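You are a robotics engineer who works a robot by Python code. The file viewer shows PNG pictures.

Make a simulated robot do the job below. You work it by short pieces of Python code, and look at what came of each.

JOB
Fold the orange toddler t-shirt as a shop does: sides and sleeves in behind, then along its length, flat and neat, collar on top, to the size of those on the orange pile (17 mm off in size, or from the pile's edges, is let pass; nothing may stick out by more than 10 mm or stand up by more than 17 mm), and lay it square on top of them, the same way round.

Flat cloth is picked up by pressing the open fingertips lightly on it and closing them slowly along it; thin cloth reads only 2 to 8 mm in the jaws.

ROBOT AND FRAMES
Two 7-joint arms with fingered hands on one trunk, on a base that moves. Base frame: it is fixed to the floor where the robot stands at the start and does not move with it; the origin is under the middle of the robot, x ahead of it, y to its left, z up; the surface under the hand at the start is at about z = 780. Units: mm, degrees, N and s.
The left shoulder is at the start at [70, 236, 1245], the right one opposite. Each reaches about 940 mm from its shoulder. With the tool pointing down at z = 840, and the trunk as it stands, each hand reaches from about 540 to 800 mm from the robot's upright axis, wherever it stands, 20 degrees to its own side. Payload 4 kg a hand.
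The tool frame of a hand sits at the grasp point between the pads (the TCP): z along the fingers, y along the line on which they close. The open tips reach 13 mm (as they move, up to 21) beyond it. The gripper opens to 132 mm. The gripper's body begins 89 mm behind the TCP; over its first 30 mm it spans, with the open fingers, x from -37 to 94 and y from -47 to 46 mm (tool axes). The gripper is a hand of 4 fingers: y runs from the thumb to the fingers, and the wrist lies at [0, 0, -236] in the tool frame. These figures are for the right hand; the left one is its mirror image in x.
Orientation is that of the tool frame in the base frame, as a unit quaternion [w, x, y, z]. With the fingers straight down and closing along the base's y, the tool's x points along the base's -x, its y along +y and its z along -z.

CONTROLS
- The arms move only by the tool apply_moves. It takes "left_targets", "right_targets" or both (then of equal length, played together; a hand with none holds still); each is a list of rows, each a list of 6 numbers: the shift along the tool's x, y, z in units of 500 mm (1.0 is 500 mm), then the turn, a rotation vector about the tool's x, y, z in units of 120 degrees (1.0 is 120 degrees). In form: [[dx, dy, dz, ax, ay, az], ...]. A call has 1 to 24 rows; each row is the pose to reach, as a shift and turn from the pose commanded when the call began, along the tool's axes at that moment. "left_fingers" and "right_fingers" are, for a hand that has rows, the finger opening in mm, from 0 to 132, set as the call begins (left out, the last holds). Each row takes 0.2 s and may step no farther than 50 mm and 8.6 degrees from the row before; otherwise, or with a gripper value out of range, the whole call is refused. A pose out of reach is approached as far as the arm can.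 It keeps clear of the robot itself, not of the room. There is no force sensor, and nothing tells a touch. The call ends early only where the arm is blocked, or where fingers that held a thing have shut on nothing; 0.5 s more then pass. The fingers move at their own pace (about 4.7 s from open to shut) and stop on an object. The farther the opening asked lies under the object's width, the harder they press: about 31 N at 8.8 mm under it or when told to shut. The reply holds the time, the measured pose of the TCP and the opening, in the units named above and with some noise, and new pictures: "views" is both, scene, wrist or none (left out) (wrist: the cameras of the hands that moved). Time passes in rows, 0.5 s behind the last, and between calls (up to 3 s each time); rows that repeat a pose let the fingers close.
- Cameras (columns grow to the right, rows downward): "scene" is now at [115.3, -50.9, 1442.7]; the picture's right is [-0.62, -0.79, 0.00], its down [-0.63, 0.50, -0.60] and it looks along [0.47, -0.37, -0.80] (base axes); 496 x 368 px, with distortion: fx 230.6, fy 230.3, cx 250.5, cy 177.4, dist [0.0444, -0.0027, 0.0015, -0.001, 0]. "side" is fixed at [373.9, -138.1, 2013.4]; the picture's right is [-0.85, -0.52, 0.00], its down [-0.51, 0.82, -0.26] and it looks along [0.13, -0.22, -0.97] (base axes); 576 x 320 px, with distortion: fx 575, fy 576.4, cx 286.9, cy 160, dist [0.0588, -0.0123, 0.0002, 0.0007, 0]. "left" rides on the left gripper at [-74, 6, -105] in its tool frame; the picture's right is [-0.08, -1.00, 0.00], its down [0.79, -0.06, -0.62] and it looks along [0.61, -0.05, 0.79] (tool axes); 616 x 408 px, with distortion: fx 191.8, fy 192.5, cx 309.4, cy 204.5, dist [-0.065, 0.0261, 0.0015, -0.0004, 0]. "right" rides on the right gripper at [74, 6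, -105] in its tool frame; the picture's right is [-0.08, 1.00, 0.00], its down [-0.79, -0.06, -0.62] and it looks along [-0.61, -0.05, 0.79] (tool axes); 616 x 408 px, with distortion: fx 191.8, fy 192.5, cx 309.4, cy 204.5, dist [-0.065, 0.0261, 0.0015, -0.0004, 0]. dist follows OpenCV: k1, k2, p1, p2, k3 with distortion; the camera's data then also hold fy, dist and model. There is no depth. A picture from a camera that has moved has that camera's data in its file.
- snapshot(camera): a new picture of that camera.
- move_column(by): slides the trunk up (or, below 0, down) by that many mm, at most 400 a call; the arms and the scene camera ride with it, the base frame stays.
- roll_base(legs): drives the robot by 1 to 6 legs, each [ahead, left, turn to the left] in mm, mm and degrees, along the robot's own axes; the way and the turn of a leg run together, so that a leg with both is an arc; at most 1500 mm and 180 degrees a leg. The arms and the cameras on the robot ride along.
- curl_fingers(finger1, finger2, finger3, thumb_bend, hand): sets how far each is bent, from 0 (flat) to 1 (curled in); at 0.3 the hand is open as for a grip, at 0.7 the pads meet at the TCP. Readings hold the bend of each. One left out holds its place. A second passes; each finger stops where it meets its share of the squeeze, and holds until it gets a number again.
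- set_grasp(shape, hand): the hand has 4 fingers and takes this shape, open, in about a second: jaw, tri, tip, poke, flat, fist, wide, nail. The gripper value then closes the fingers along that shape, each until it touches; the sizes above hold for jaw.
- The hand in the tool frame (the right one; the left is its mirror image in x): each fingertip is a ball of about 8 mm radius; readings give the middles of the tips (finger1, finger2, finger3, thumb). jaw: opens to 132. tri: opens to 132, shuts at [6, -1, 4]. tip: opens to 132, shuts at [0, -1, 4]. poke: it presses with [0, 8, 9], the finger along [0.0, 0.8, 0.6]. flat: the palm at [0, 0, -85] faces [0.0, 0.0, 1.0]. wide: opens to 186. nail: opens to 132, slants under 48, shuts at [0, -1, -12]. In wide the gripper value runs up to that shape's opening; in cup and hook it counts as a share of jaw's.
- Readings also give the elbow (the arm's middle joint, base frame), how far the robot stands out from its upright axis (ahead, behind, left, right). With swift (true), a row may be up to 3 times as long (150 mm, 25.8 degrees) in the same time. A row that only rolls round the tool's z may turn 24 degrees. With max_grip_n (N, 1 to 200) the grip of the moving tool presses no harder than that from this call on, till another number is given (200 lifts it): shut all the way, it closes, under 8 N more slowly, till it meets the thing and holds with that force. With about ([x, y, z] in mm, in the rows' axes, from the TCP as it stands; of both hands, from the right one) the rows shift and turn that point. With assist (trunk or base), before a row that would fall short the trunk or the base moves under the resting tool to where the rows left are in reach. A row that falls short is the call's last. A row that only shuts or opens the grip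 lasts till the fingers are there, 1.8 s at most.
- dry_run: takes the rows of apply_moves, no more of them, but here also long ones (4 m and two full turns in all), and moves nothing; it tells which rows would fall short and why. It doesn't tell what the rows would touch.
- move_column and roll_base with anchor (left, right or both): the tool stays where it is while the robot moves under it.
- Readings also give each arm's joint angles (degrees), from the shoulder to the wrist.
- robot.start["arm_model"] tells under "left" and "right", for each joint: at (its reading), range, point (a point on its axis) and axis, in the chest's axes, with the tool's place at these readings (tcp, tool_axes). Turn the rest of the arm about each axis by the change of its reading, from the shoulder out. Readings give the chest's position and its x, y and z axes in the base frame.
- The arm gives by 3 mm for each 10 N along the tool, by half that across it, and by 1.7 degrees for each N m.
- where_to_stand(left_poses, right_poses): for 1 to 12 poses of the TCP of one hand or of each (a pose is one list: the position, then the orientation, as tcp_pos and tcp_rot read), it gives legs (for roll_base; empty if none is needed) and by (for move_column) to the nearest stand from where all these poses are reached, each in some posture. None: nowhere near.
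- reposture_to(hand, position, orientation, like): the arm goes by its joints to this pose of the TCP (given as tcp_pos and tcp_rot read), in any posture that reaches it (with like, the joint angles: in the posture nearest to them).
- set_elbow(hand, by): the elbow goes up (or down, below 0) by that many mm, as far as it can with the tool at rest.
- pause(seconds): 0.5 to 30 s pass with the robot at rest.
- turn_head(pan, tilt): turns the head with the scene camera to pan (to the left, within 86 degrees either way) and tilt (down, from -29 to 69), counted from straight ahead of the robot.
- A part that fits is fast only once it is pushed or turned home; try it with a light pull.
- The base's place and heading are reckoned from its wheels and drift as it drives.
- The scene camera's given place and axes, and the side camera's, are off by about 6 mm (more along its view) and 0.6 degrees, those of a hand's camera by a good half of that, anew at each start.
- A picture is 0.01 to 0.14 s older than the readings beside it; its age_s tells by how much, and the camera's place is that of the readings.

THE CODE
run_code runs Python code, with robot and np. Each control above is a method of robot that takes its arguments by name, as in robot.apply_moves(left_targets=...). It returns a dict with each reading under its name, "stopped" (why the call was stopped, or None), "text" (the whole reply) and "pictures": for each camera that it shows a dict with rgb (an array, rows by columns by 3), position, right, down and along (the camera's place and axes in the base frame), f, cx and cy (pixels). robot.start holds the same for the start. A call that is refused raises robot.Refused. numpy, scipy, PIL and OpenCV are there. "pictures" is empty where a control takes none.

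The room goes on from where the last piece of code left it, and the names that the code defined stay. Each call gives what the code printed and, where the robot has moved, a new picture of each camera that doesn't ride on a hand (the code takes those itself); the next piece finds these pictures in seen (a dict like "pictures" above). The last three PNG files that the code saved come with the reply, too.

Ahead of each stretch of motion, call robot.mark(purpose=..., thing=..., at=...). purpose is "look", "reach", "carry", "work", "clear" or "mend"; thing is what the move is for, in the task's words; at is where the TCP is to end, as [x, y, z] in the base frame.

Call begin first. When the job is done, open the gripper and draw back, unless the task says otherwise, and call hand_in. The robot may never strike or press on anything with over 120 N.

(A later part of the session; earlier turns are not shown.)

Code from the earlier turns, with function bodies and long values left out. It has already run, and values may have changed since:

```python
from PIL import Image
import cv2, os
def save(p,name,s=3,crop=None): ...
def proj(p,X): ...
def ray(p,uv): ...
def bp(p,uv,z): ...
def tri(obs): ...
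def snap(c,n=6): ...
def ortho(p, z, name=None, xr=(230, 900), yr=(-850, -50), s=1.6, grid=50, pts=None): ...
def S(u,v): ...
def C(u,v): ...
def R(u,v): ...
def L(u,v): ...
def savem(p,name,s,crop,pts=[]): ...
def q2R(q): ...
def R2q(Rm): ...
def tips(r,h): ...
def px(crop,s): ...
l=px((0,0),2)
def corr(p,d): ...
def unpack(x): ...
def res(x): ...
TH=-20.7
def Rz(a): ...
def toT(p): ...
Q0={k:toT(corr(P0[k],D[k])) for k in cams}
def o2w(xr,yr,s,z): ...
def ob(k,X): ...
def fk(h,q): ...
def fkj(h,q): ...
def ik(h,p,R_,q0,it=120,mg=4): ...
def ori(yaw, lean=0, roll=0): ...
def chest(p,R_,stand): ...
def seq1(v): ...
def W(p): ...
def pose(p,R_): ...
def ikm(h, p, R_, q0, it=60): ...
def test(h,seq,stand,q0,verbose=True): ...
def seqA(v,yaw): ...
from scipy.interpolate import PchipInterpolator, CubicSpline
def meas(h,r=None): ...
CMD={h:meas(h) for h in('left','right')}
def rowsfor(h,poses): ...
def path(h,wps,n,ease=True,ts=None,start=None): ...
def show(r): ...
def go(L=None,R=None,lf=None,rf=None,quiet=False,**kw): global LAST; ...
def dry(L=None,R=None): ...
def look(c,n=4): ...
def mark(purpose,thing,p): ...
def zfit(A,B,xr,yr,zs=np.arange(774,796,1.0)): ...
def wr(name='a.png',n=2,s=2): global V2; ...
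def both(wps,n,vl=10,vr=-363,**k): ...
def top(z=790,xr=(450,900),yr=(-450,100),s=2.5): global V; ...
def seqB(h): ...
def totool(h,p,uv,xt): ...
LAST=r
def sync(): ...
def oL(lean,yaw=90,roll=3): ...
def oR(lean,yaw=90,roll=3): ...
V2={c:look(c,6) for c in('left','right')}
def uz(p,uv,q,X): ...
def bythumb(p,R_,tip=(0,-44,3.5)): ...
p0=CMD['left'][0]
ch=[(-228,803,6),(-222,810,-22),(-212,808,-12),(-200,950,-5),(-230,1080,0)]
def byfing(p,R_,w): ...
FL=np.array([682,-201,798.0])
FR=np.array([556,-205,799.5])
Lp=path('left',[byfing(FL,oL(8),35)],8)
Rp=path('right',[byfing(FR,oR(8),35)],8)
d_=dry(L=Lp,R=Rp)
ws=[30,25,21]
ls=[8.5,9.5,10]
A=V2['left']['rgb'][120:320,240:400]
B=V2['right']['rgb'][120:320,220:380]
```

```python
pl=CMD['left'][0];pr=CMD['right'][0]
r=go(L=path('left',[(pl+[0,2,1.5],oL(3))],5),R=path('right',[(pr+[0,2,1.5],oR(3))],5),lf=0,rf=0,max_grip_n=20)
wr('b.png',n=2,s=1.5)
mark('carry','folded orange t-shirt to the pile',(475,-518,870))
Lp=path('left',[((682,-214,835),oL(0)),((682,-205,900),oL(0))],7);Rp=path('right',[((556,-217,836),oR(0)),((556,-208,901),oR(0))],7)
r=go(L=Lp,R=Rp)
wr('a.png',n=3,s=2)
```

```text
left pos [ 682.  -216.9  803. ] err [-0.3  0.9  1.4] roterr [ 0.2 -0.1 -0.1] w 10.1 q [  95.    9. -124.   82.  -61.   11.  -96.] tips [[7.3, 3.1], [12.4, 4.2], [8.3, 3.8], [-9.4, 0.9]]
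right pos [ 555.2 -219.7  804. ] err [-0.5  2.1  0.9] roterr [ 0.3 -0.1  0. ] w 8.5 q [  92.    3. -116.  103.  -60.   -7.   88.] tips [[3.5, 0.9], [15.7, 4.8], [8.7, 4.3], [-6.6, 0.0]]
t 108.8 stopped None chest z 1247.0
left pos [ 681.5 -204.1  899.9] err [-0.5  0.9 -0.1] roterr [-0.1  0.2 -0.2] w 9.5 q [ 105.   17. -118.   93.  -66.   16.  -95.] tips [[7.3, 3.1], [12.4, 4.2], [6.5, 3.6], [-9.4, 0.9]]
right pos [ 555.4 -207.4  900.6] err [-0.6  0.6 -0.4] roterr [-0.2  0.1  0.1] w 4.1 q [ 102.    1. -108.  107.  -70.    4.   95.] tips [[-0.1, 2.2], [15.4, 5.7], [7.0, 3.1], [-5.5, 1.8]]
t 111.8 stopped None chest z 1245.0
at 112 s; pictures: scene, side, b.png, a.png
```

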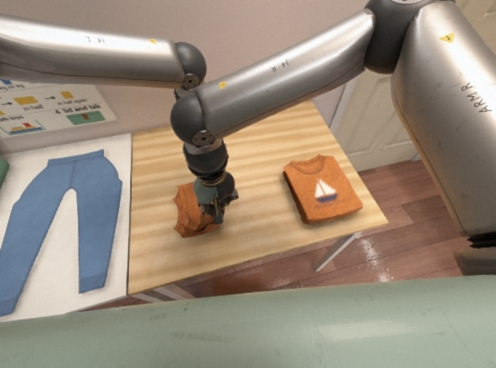

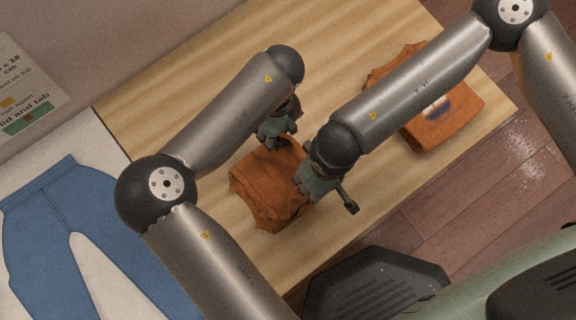

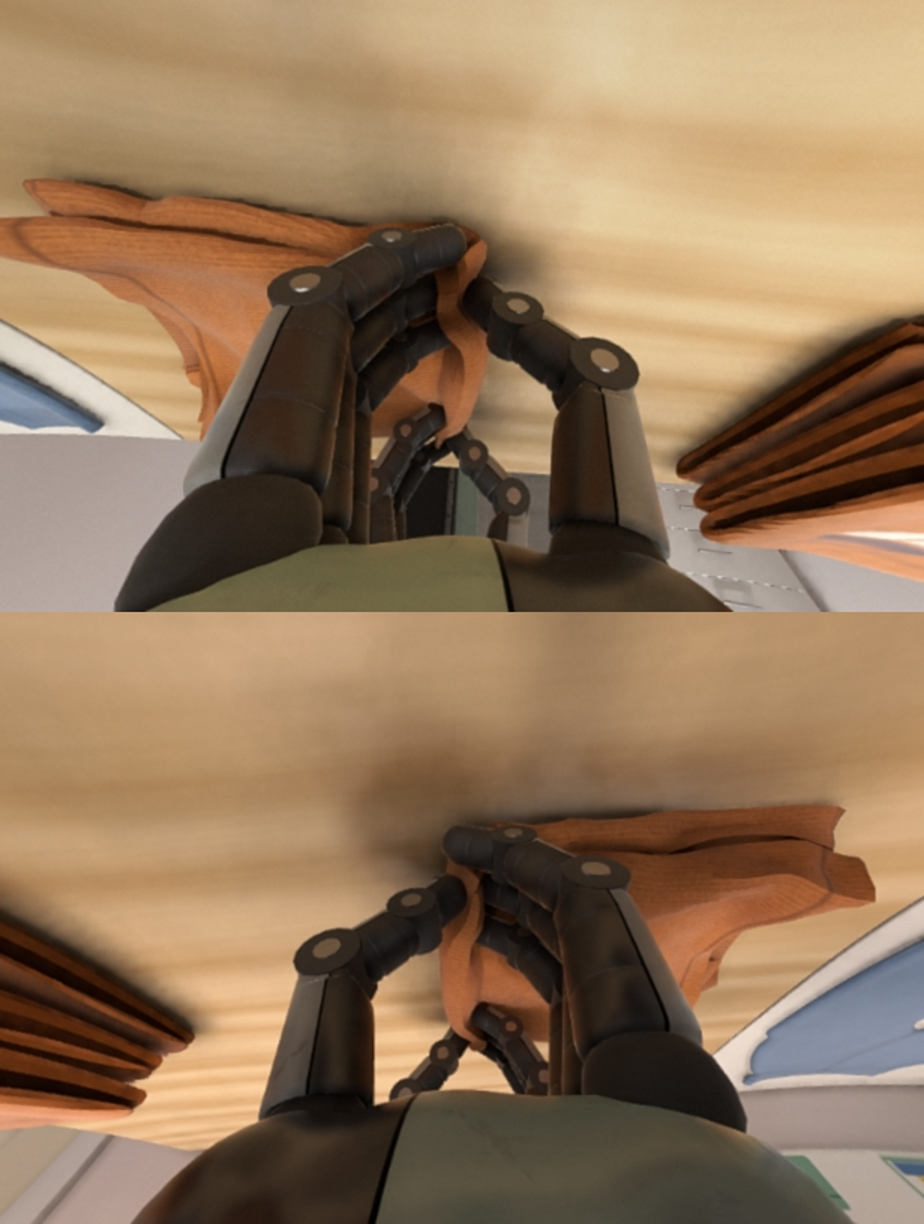

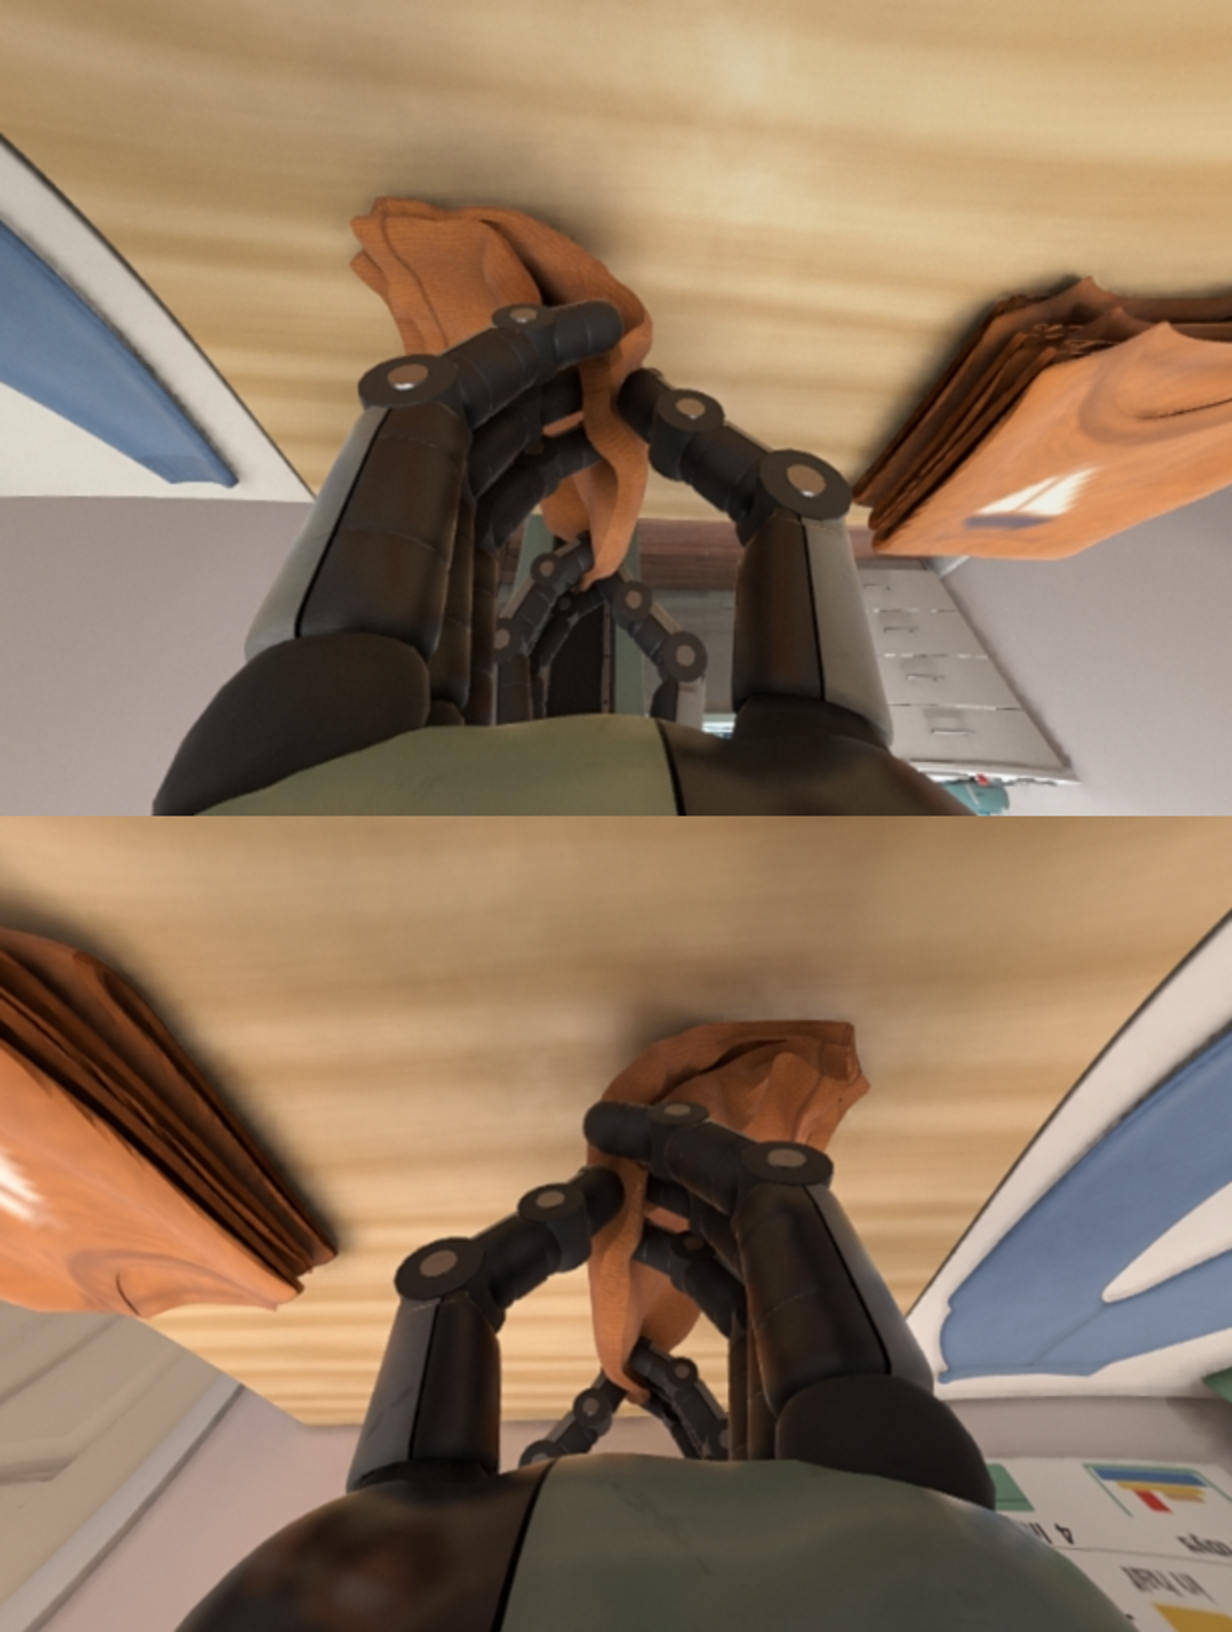

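```python
def seqC(h):
    v=-455 if h=='left' else -581;o=oL if h=='left' else oR
    return [((700,v,1085),o(-8,180)),((600,v,980),o(-25,180)),((482,v,868),o(-45,180)),((455,v,868),o(-35,180)),((560,v,870),o(0,180)),((660,v,870),o(0,180))]
resu=[]
for su in(60,20,-20):
  for sv in(-400,-460,-518):
    for hd in(0,-10):
      for z in(1245,):
        s_=(su,sv,hd,z)
        a1,_=test('left',seqC('left'),s_,[105,20,-118,93,-66,16,-20],False);a2,_=test('right',seqC('right'),s_,[105,20,-118,93,-66,16,-20],False)
        resu.append((min(a1+a2),s_,a1,a2))
for x in sorted(resu,key=lambda x:-x[0]):print(x)
print(Rz(-TH)@np.array([*LAST['robot x, y, heading'][:2],0]),LAST['robot x, y, heading'][2]-TH)
```

```text
(11, (-20, -518, 0, 1245), [11, 25, 15, 19, 24, 18], [12, 25, 16, 18, 24, 18])
(10, (20, -518, 0, 1245), [19, 25, 10, 13, 25, 22], [19, 25, 10, 12, 25, 22])
(8, (20, -460, 0, 1245), [16, 25, 9, 16, 25, 18], [18, 25, 11, 8, 24, 22])
(7, (20, -460, -10, 1245), [18, 23, 7, 13, 24, 23], [15, 27, 17, 15, 24, 16])
(5, (20, -400, 0, 1245), [5, 23, 5, 10, 20, 6], [17, 24, 7, 5, 22, 22])
(5, (20, -400, -10, 1245), [18, 23, 5, 12, 25, 22], [17, 27, 13, 12, 24, 21])
(4, (60, -518, 0, 1245), [21, 25, 4, 8, 25, 24], [21, 25, 4, 7, 25, 24])
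(3, (20, -518, -10, 1245), [18, 22, 3, 6, 24, 23], [7, 27, 16, 19, 24, 8])
(1, (60, -460, 0, 1245), [21, 26, 1, 9, 26, 23], [20, 23, 1, 2, 24, 23])
(1, (-20, -460, 0, 1245), [1, 25, 14, 18, 24, 7], [15, 25, 16, 14, 23, 21])
(-3, (60, -460, -10, 1245), [20, 23, -3, 8, 25, 24], [21, 27, 11, 8, 25, 23])
(-4, (-20, -400, -10, 1245), [12, 23, 11, 17, 24, 19], [-4, 27, 19, 18, 23, 2])
(-5, (60, -400, -10, 1245), [20, 24, -5, 6, 26, 24], [20, 27, 7, 5, 24, 23])
(-6, (60, -518, -10, 1245), [19, 19, -6, 1, 24, 23], [16, 27, 9, 13, 26, 17])
(-8, (60, -400, 0, 1245), [13, 23, -7, 5, 22, 14], [18, 21, 2, -8, 22, 23])
(-9, (-20, -460, -10, 1245), [16, 23, 10, 16, 24, 21], [-9, 28, 23, 21, 23, -4])
(-14, (-20, -400, 0, 1245), [-14, 23, 10, 15, 17, -11], [15, 25, 13, 11, 22, 20])
(-14, (-20, -518, -10, 1245), [16, 23, 9, 11, 23, 21], [-14, 26, 21, 22, 20, -12])
[ 143.5294735  -196.23401906    0.        ] -10.2
at 112 s; pictures: none, as the robot has not moved
```

```python
ortho(Q0['left'],0,'o1.png',xr=(-700,500),yr=(-1200,400),s=0.6,grid=200)
def pair(h,mid,yaw,lean,gap=126):
    A=ori(yaw,lean);s=-1 if h=='left' else 1
    return (np.array(mid,float)+A[:,0]*s*gap/2,(oL if h=='left' else oR)(lean,yaw))
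print(pair('left',(619,-206.5,900),90,0)[0],CMD['left'][0])
def ppath(wps,n,start,ts=None,ease=True):
    X=np.array([start]+wps,float)
    if ts is None:
        d=np.linalg.norm(np.diff(X,axis=0)*[1,1,1,1.5,1],axis=1);ts=np.r_[0,np.cumsum(d)]/d.sum()
    f=PchipInterpolator(ts,X);t=np.arange(1,n+1)/n
    if ease:
        a_=0.22;vm=1/(1-a_);t=np.where(t<a_,vm*t*t/(2*a_),np.where(t>1-a_,1-vm*(1-t)**2/(2*a_),vm*(t-a_/2)))
    Y=f(np.clip(t,0,1))
    return dict(L=[pair('left',y[:3],y[3],y[4]) for y in Y],R=[pair('right',y[:3],y[3],y[4]) for y in Y])
PS=[619,-206.5,900.5,90,0]
wp=[[619,-212,1010,90,0],[650,-240,1075,108,-2],[740,-280,1095,150,-6],[800,-300,1095,172,-8]]
seg=ppath(wp,24,PS)
d_=dry(**seg)
```

```text
[ 682.  -206.5  900. ] [ 682. -205.  900.]
every row is in reach
left fingertips at the last pose, as now bent (base frame): [[678.0, -484.0, 1090.0], [661.0, -502.0, 1089.0], [655.0, -524.0, 1093.0], [680.0, -512.0, 1096.0]]
right fingertips at the last pose, as now bent (base frame): [[601.0, -638.0, 1093.0], [600.0, -611.0, 1087.0], [617.0, -594.0, 1092.0], [617.0, -620.0, 1095.0]]
at 112 s; pictures: scene, side, o1.png
```

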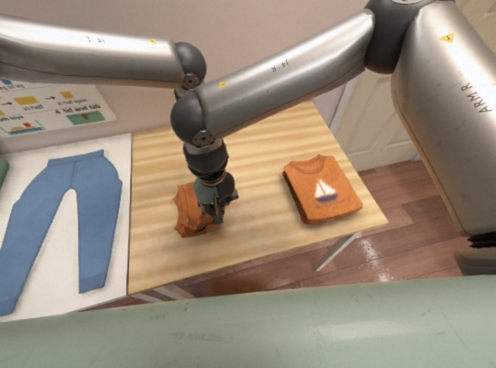

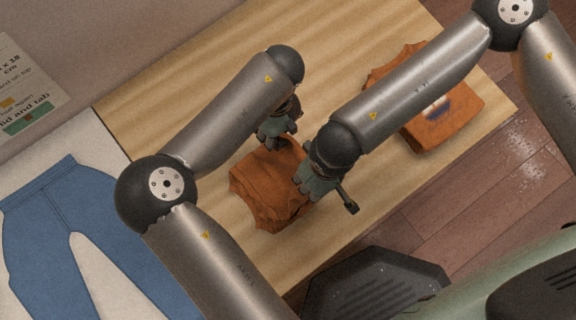

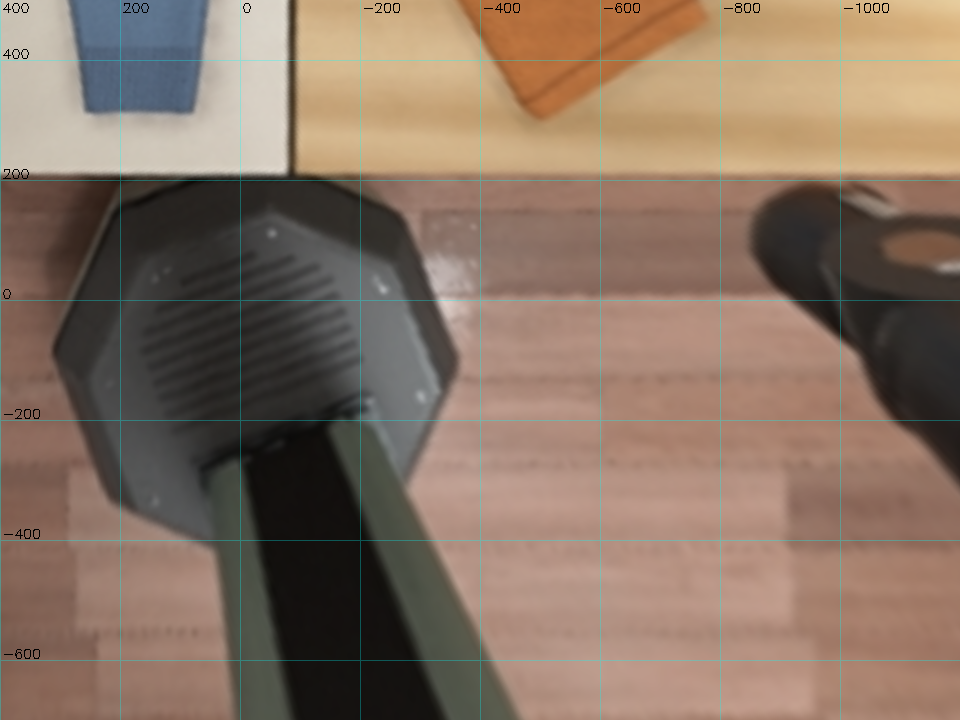

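```python
wp=[[619,-212,1005,90,0],[650,-240,1070,108,-2],[750,-283,1090,148,-7],[830,-312,1090,172,-12]]
seg=ppath(wp,24,PS)
d_=dry(**seg)
if 'every row is in reach' in d_['text']:
    r=go(**seg);PS=wp[-1]
    wr('a.png',n=2,s=2)
    V={c:look(c,4) for c in('scene','side')}
    savem(V['scene'],'b.png',5,(160,40,400,230))
```

```text
every row is in reach
left fingertips at the last pose, as now bent (base frame): [[702.0, -506.0, 1085.0], [686.0, -524.0, 1083.0], [679.0, -546.0, 1087.0], [704.0, -533.0, 1091.0]]
right fingertips at the last pose, as now bent (base frame): [[625.0, -660.0, 1088.0], [624.0, -633.0, 1081.0], [641.0, -616.0, 1087.0], [641.0, -642.0, 1091.0]]
left pos [ 838.7 -248.7 1090.6] err [-0.1  0.9  0.6] roterr [-0.2 -0.3 -0.2] w 6.5 q [ 118.    7. -117.   63.  -72.   26.  -32.] tips [[5.6, 2.0], [12.4, 4.2], [4.2, 3.4], [-7.7, 1.7]]
right pos [ 821.1 -372.9 1090.3] err [-0.1  1.5  0.3] roterr [-0.1  0.2  0.1] w 4.0 q [ 123.    3. -130.   64.  -60.   37.  -28.] tips [[-0.1, 2.2], [16.4, 7.6], [7.0, 3.1], [-4.3, -0.2]]
t 117.7 stopped None chest z 1245.2
at 118 s; pictures: scene, side, a.png, b.png
```

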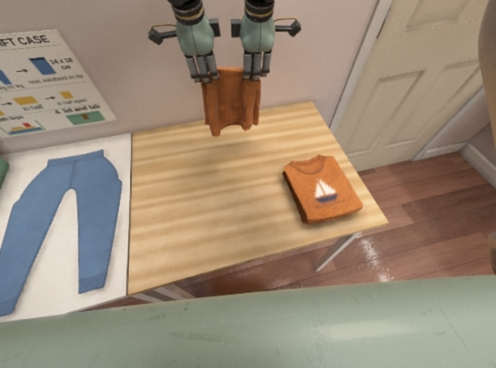

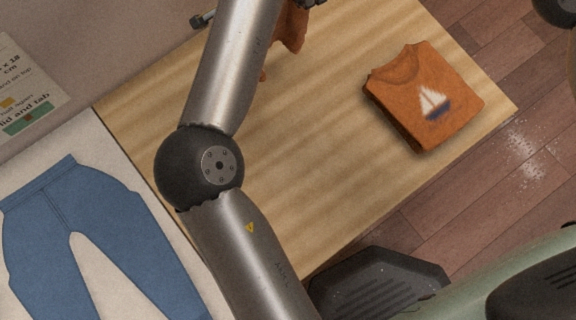

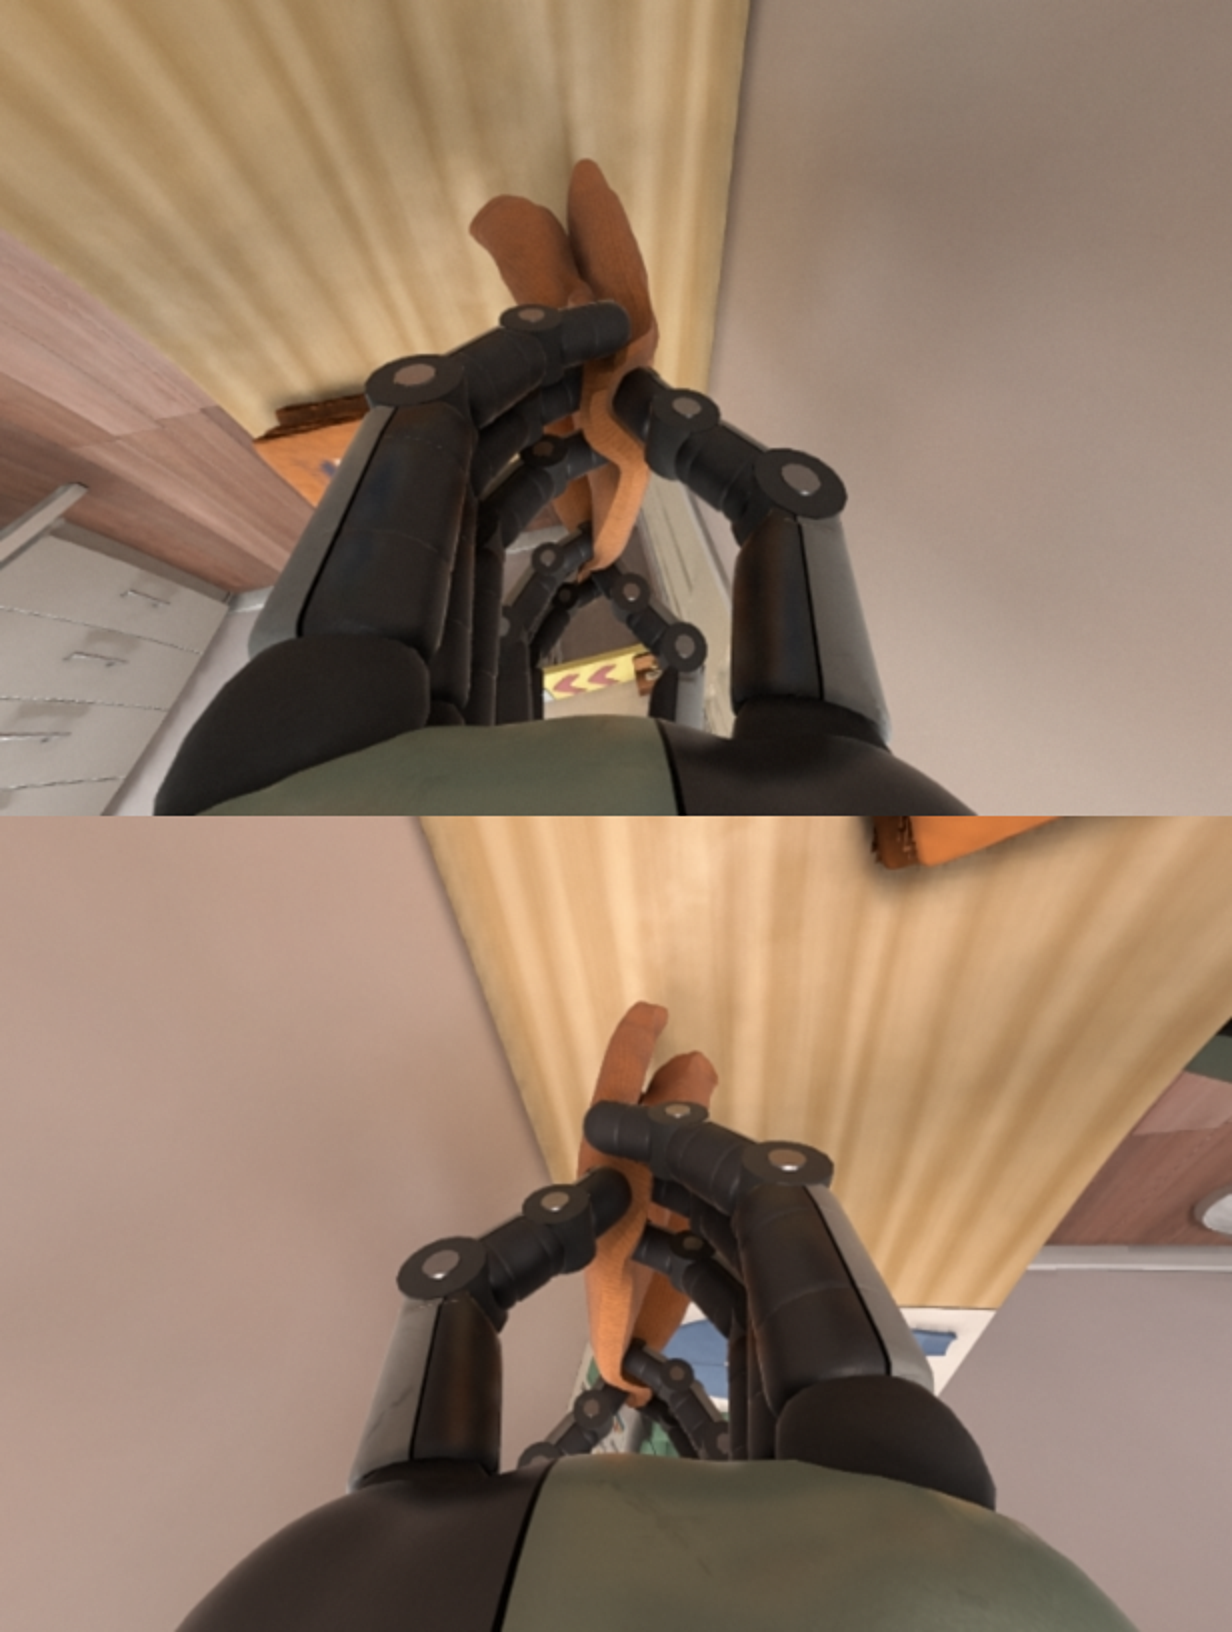

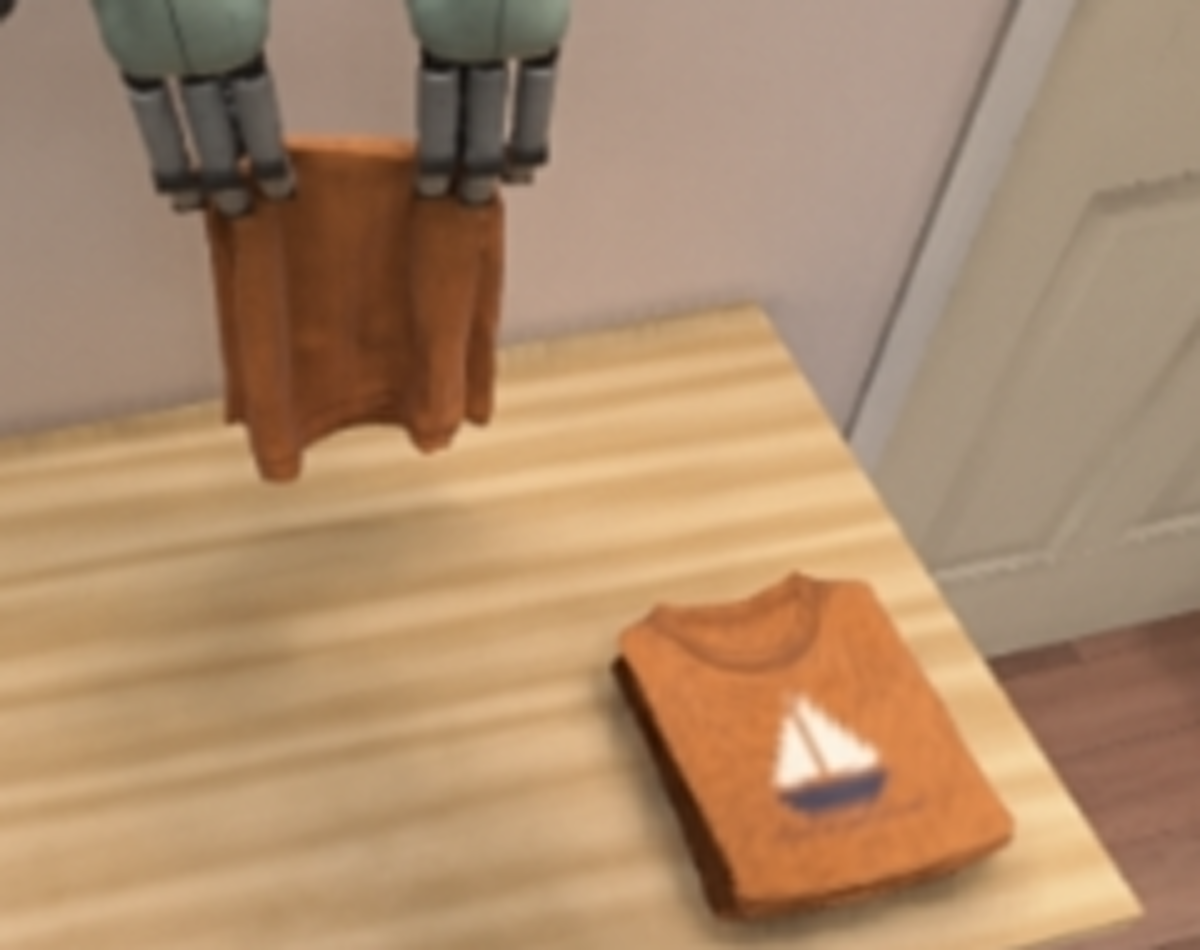

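```python
sc=px((160,40),5)
A=Rz(8)
def rel(X): return (A@(X[0]-np.array(PS[:3]))).round(),X[1]
print('hemL',rel(tri([(V2['left'],l(480,215)),(V['scene'],sc(275,480))])))
print('hemR',rel(tri([(V2['right'],l(705,1062-816)),(V['scene'],sc(437,452))])))
print('shL',rel(tri([(V2['left'],l(587,160)),(V['scene'],sc(230,420))])))
print('shR',rel(tri([(V2['right'],l(655,1003-816)),(V['scene'],sc(486,424))])))
```

```text
hemL (array([ -52.,   70., -175.]), [0.3, 0.3])
hemR (array([ -24.,  -39., -195.]), [3.2, 3.2])
shL (array([  18.,   99., -187.]), [0.5, 0.5])
shR (array([  15.,  -77., -210.]), [2.7, 2.7])
at 118 s; pictures: none, as the robot has not moved
```

```python
b0=LAST['robot x, y, heading']
r=robot.roll_base(legs=[[-80.6,-316.0,8.2]]);LAST=r;b1=r['robot x, y, heading']
# carry the commanded poses along with the base
Ab=Rz(b1[2]-b0[2]);c0=Rz(-TH)@np.array([b0[0],b0[1],0]);c1=Rz(-TH)@np.array([b1[0],b1[1],0])
for h in CMD: CMD[h]=(c1+Ab@(CMD[h][0]-c0),Ab@CMD[h][1])
PS=list(c1+Ab@(np.array(PS[:3])-c0))+[PS[3]+b1[2]-b0[2],PS[4]]
print(c1,b1,np.round(PS,1));show(r)
wr('a.png',n=3,s=2)
V={c:look(c,6) for c in('scene','side')}
savem(V['scene'],'b.png',5,(120,40,340,240))
ims=[ortho(V[k],841,None,xr=(440,720),yr=(-640,-400),s=3,grid=25) for k in('scene','side')]
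Image.fromarray(np.hstack(ims)).save('o2.png')
```

```text
[  32.47577984 -501.81583646    0.        ] [-147.0, -480.9, -22.3] [ 728.5 -513.6 1090.   180.6  -12. ]
left pos [ 725.7 -448.4 1089.8] err [-2.2  2.2 -0.2] roterr [-0.1 -0.3 -0. ] w 6.3 q [ 118.    7. -116.   63.  -72.   26.  -32.] tips [[5.6, 2.0], [12.4, 4.2], [4.2, 3.4], [-7.7, 1.7]]
right pos [ 728.1 -574.5 1089.6] err [-1.1  2.1 -0.4] roterr [-0.2  0.1  0.2] w 2.5 q [ 123.    3. -130.   64.  -60.   37.  -28.] tips [[-0.7, 0.7], [16.4, 7.6], [7.1, 4.3], [-2.7, -0.4]]
t 120.7 stopped None chest z 1245.1
at 122 s; pictures: scene, side, a.png, b.png, o2.png
```

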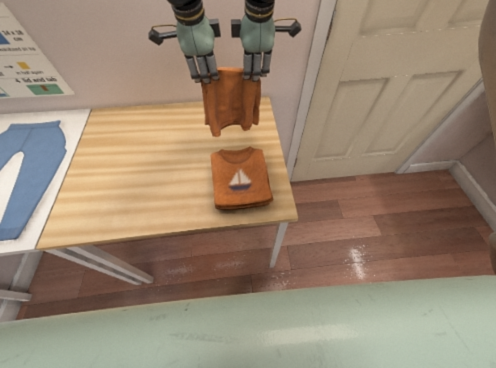

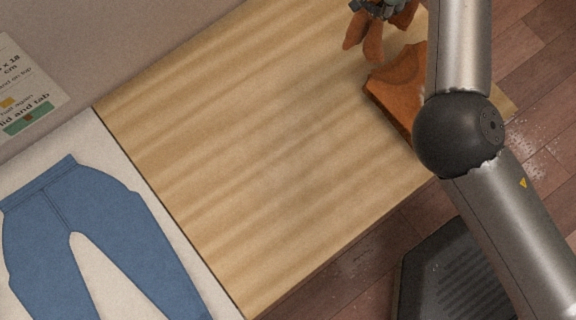

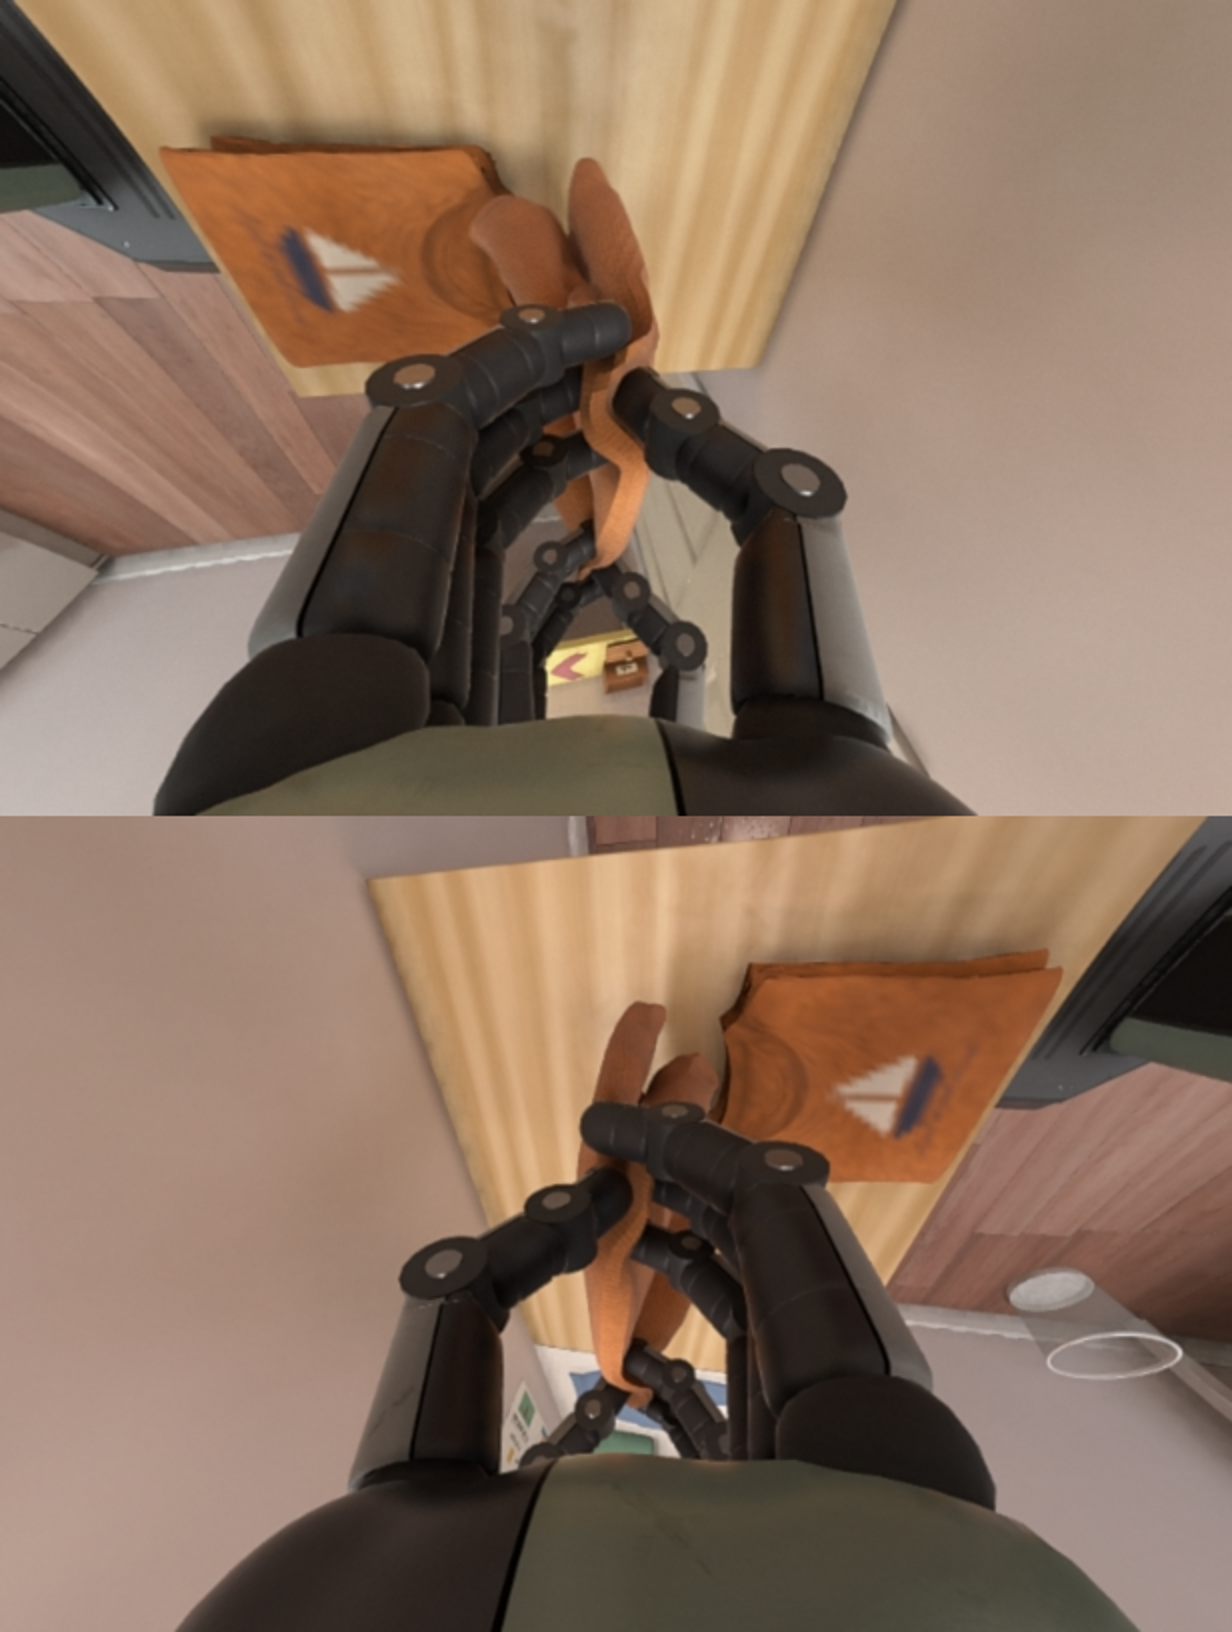

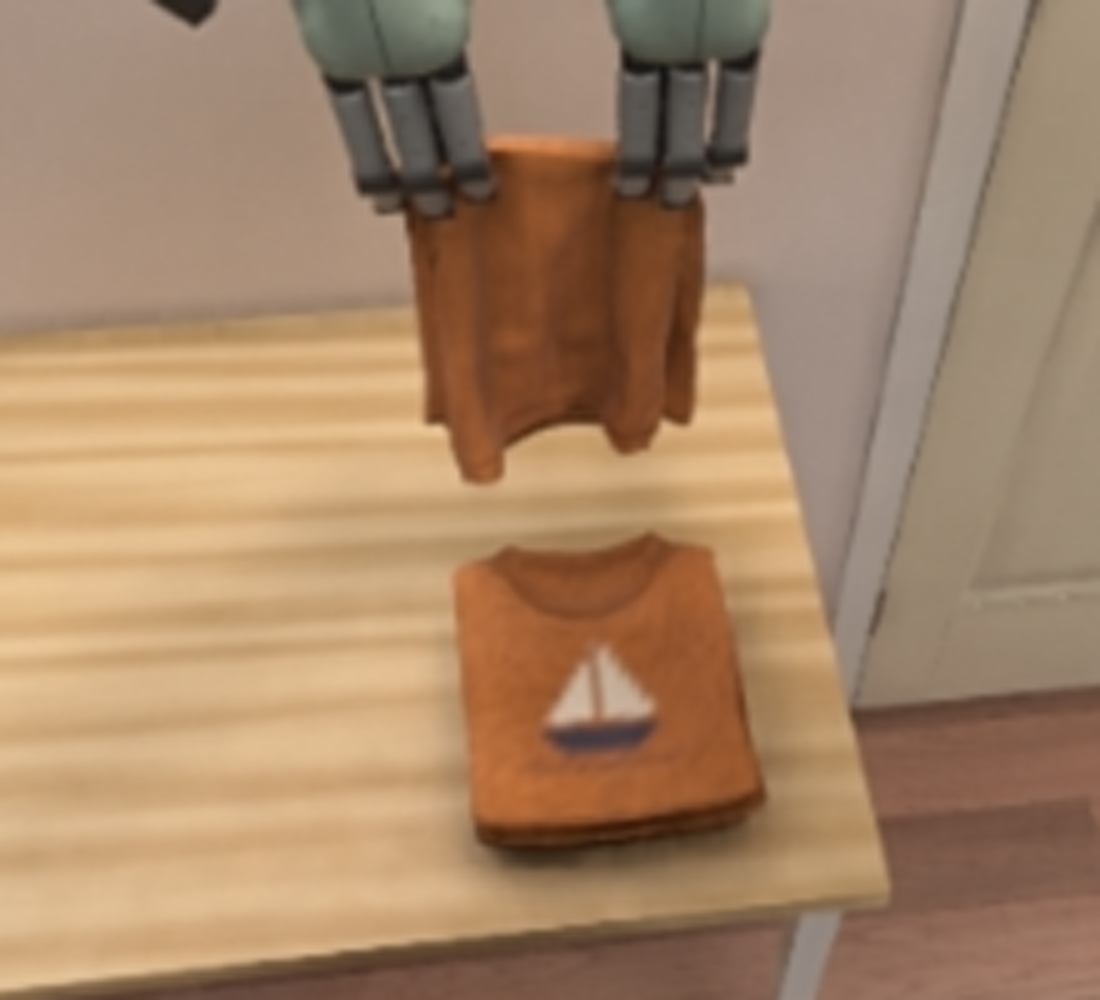

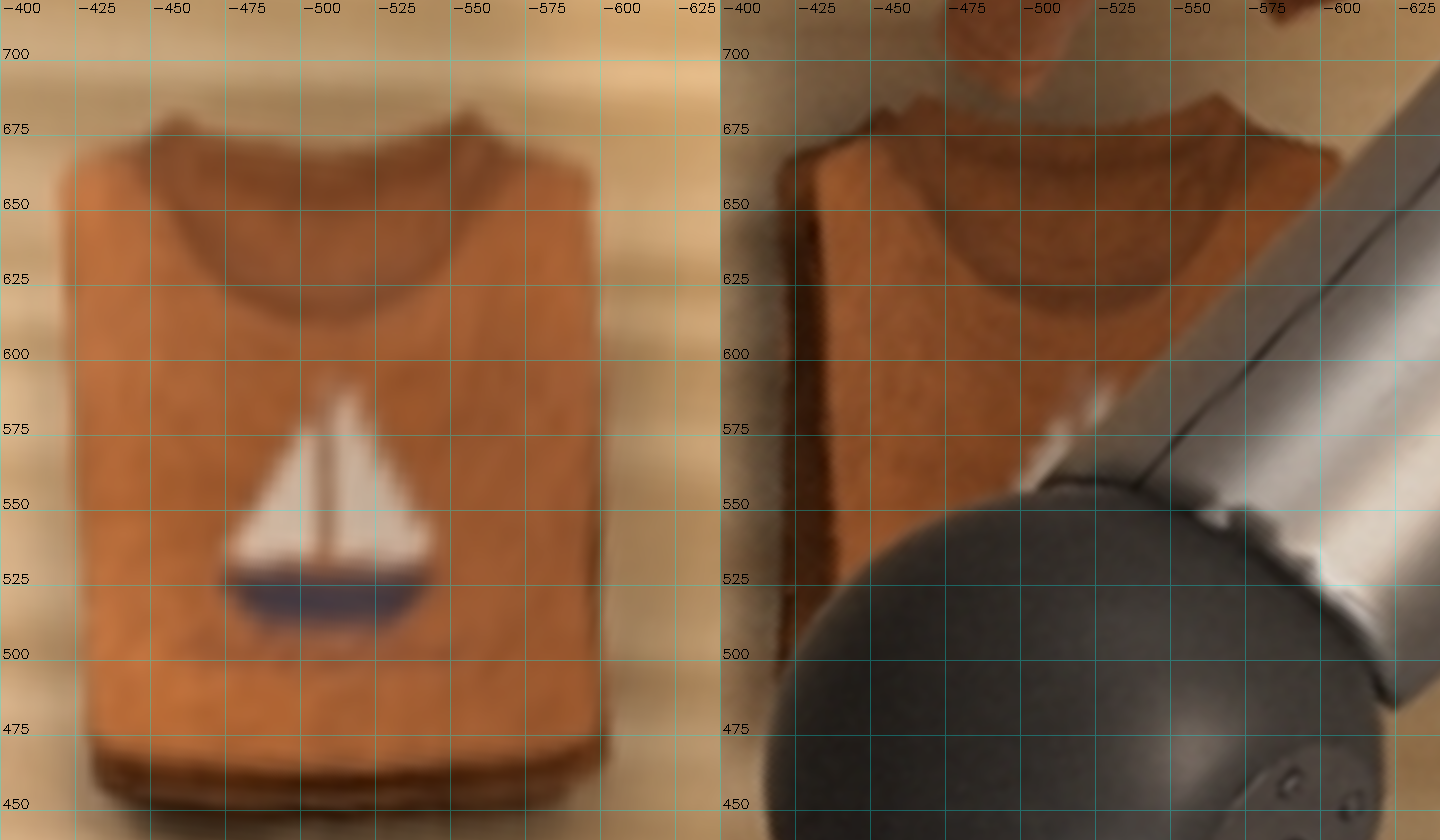

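```python
V={c:look(c,12) for c in('scene','side')}
A=cv2.resize(V['scene']['rgb'][60:145,190:275],None,fx=10,fy=10,interpolation=cv2.INTER_CUBIC);B=cv2.resize(V['side']['rgb'][0:85,335:430],None,fx=10,fy=10,interpolation=cv2.INTER_CUBIC)
Image.fromarray((255*(np.hstack([A,B])/255.)**0.7).astype(np.uint8)).save('b.png')
V2={c:look(c,6) for c in('left','right')}
A=V2['left']['rgb'][60:220,220:350];B=V2['right']['rgb'][70:230,270:400]
save((255*(np.hstack([A,B])/255.)**0.7).astype(np.uint8),'a.png',6)
ims=[ortho(V2[k],841,None,xr=(440,720),yr=(-640,-400),s=3,grid=25) for k in('left','right')]
Image.fromarray(np.hstack(ims)).save('o2.png')
```

```text
at 122 s; pictures: b.png, a.png, o2.png
```

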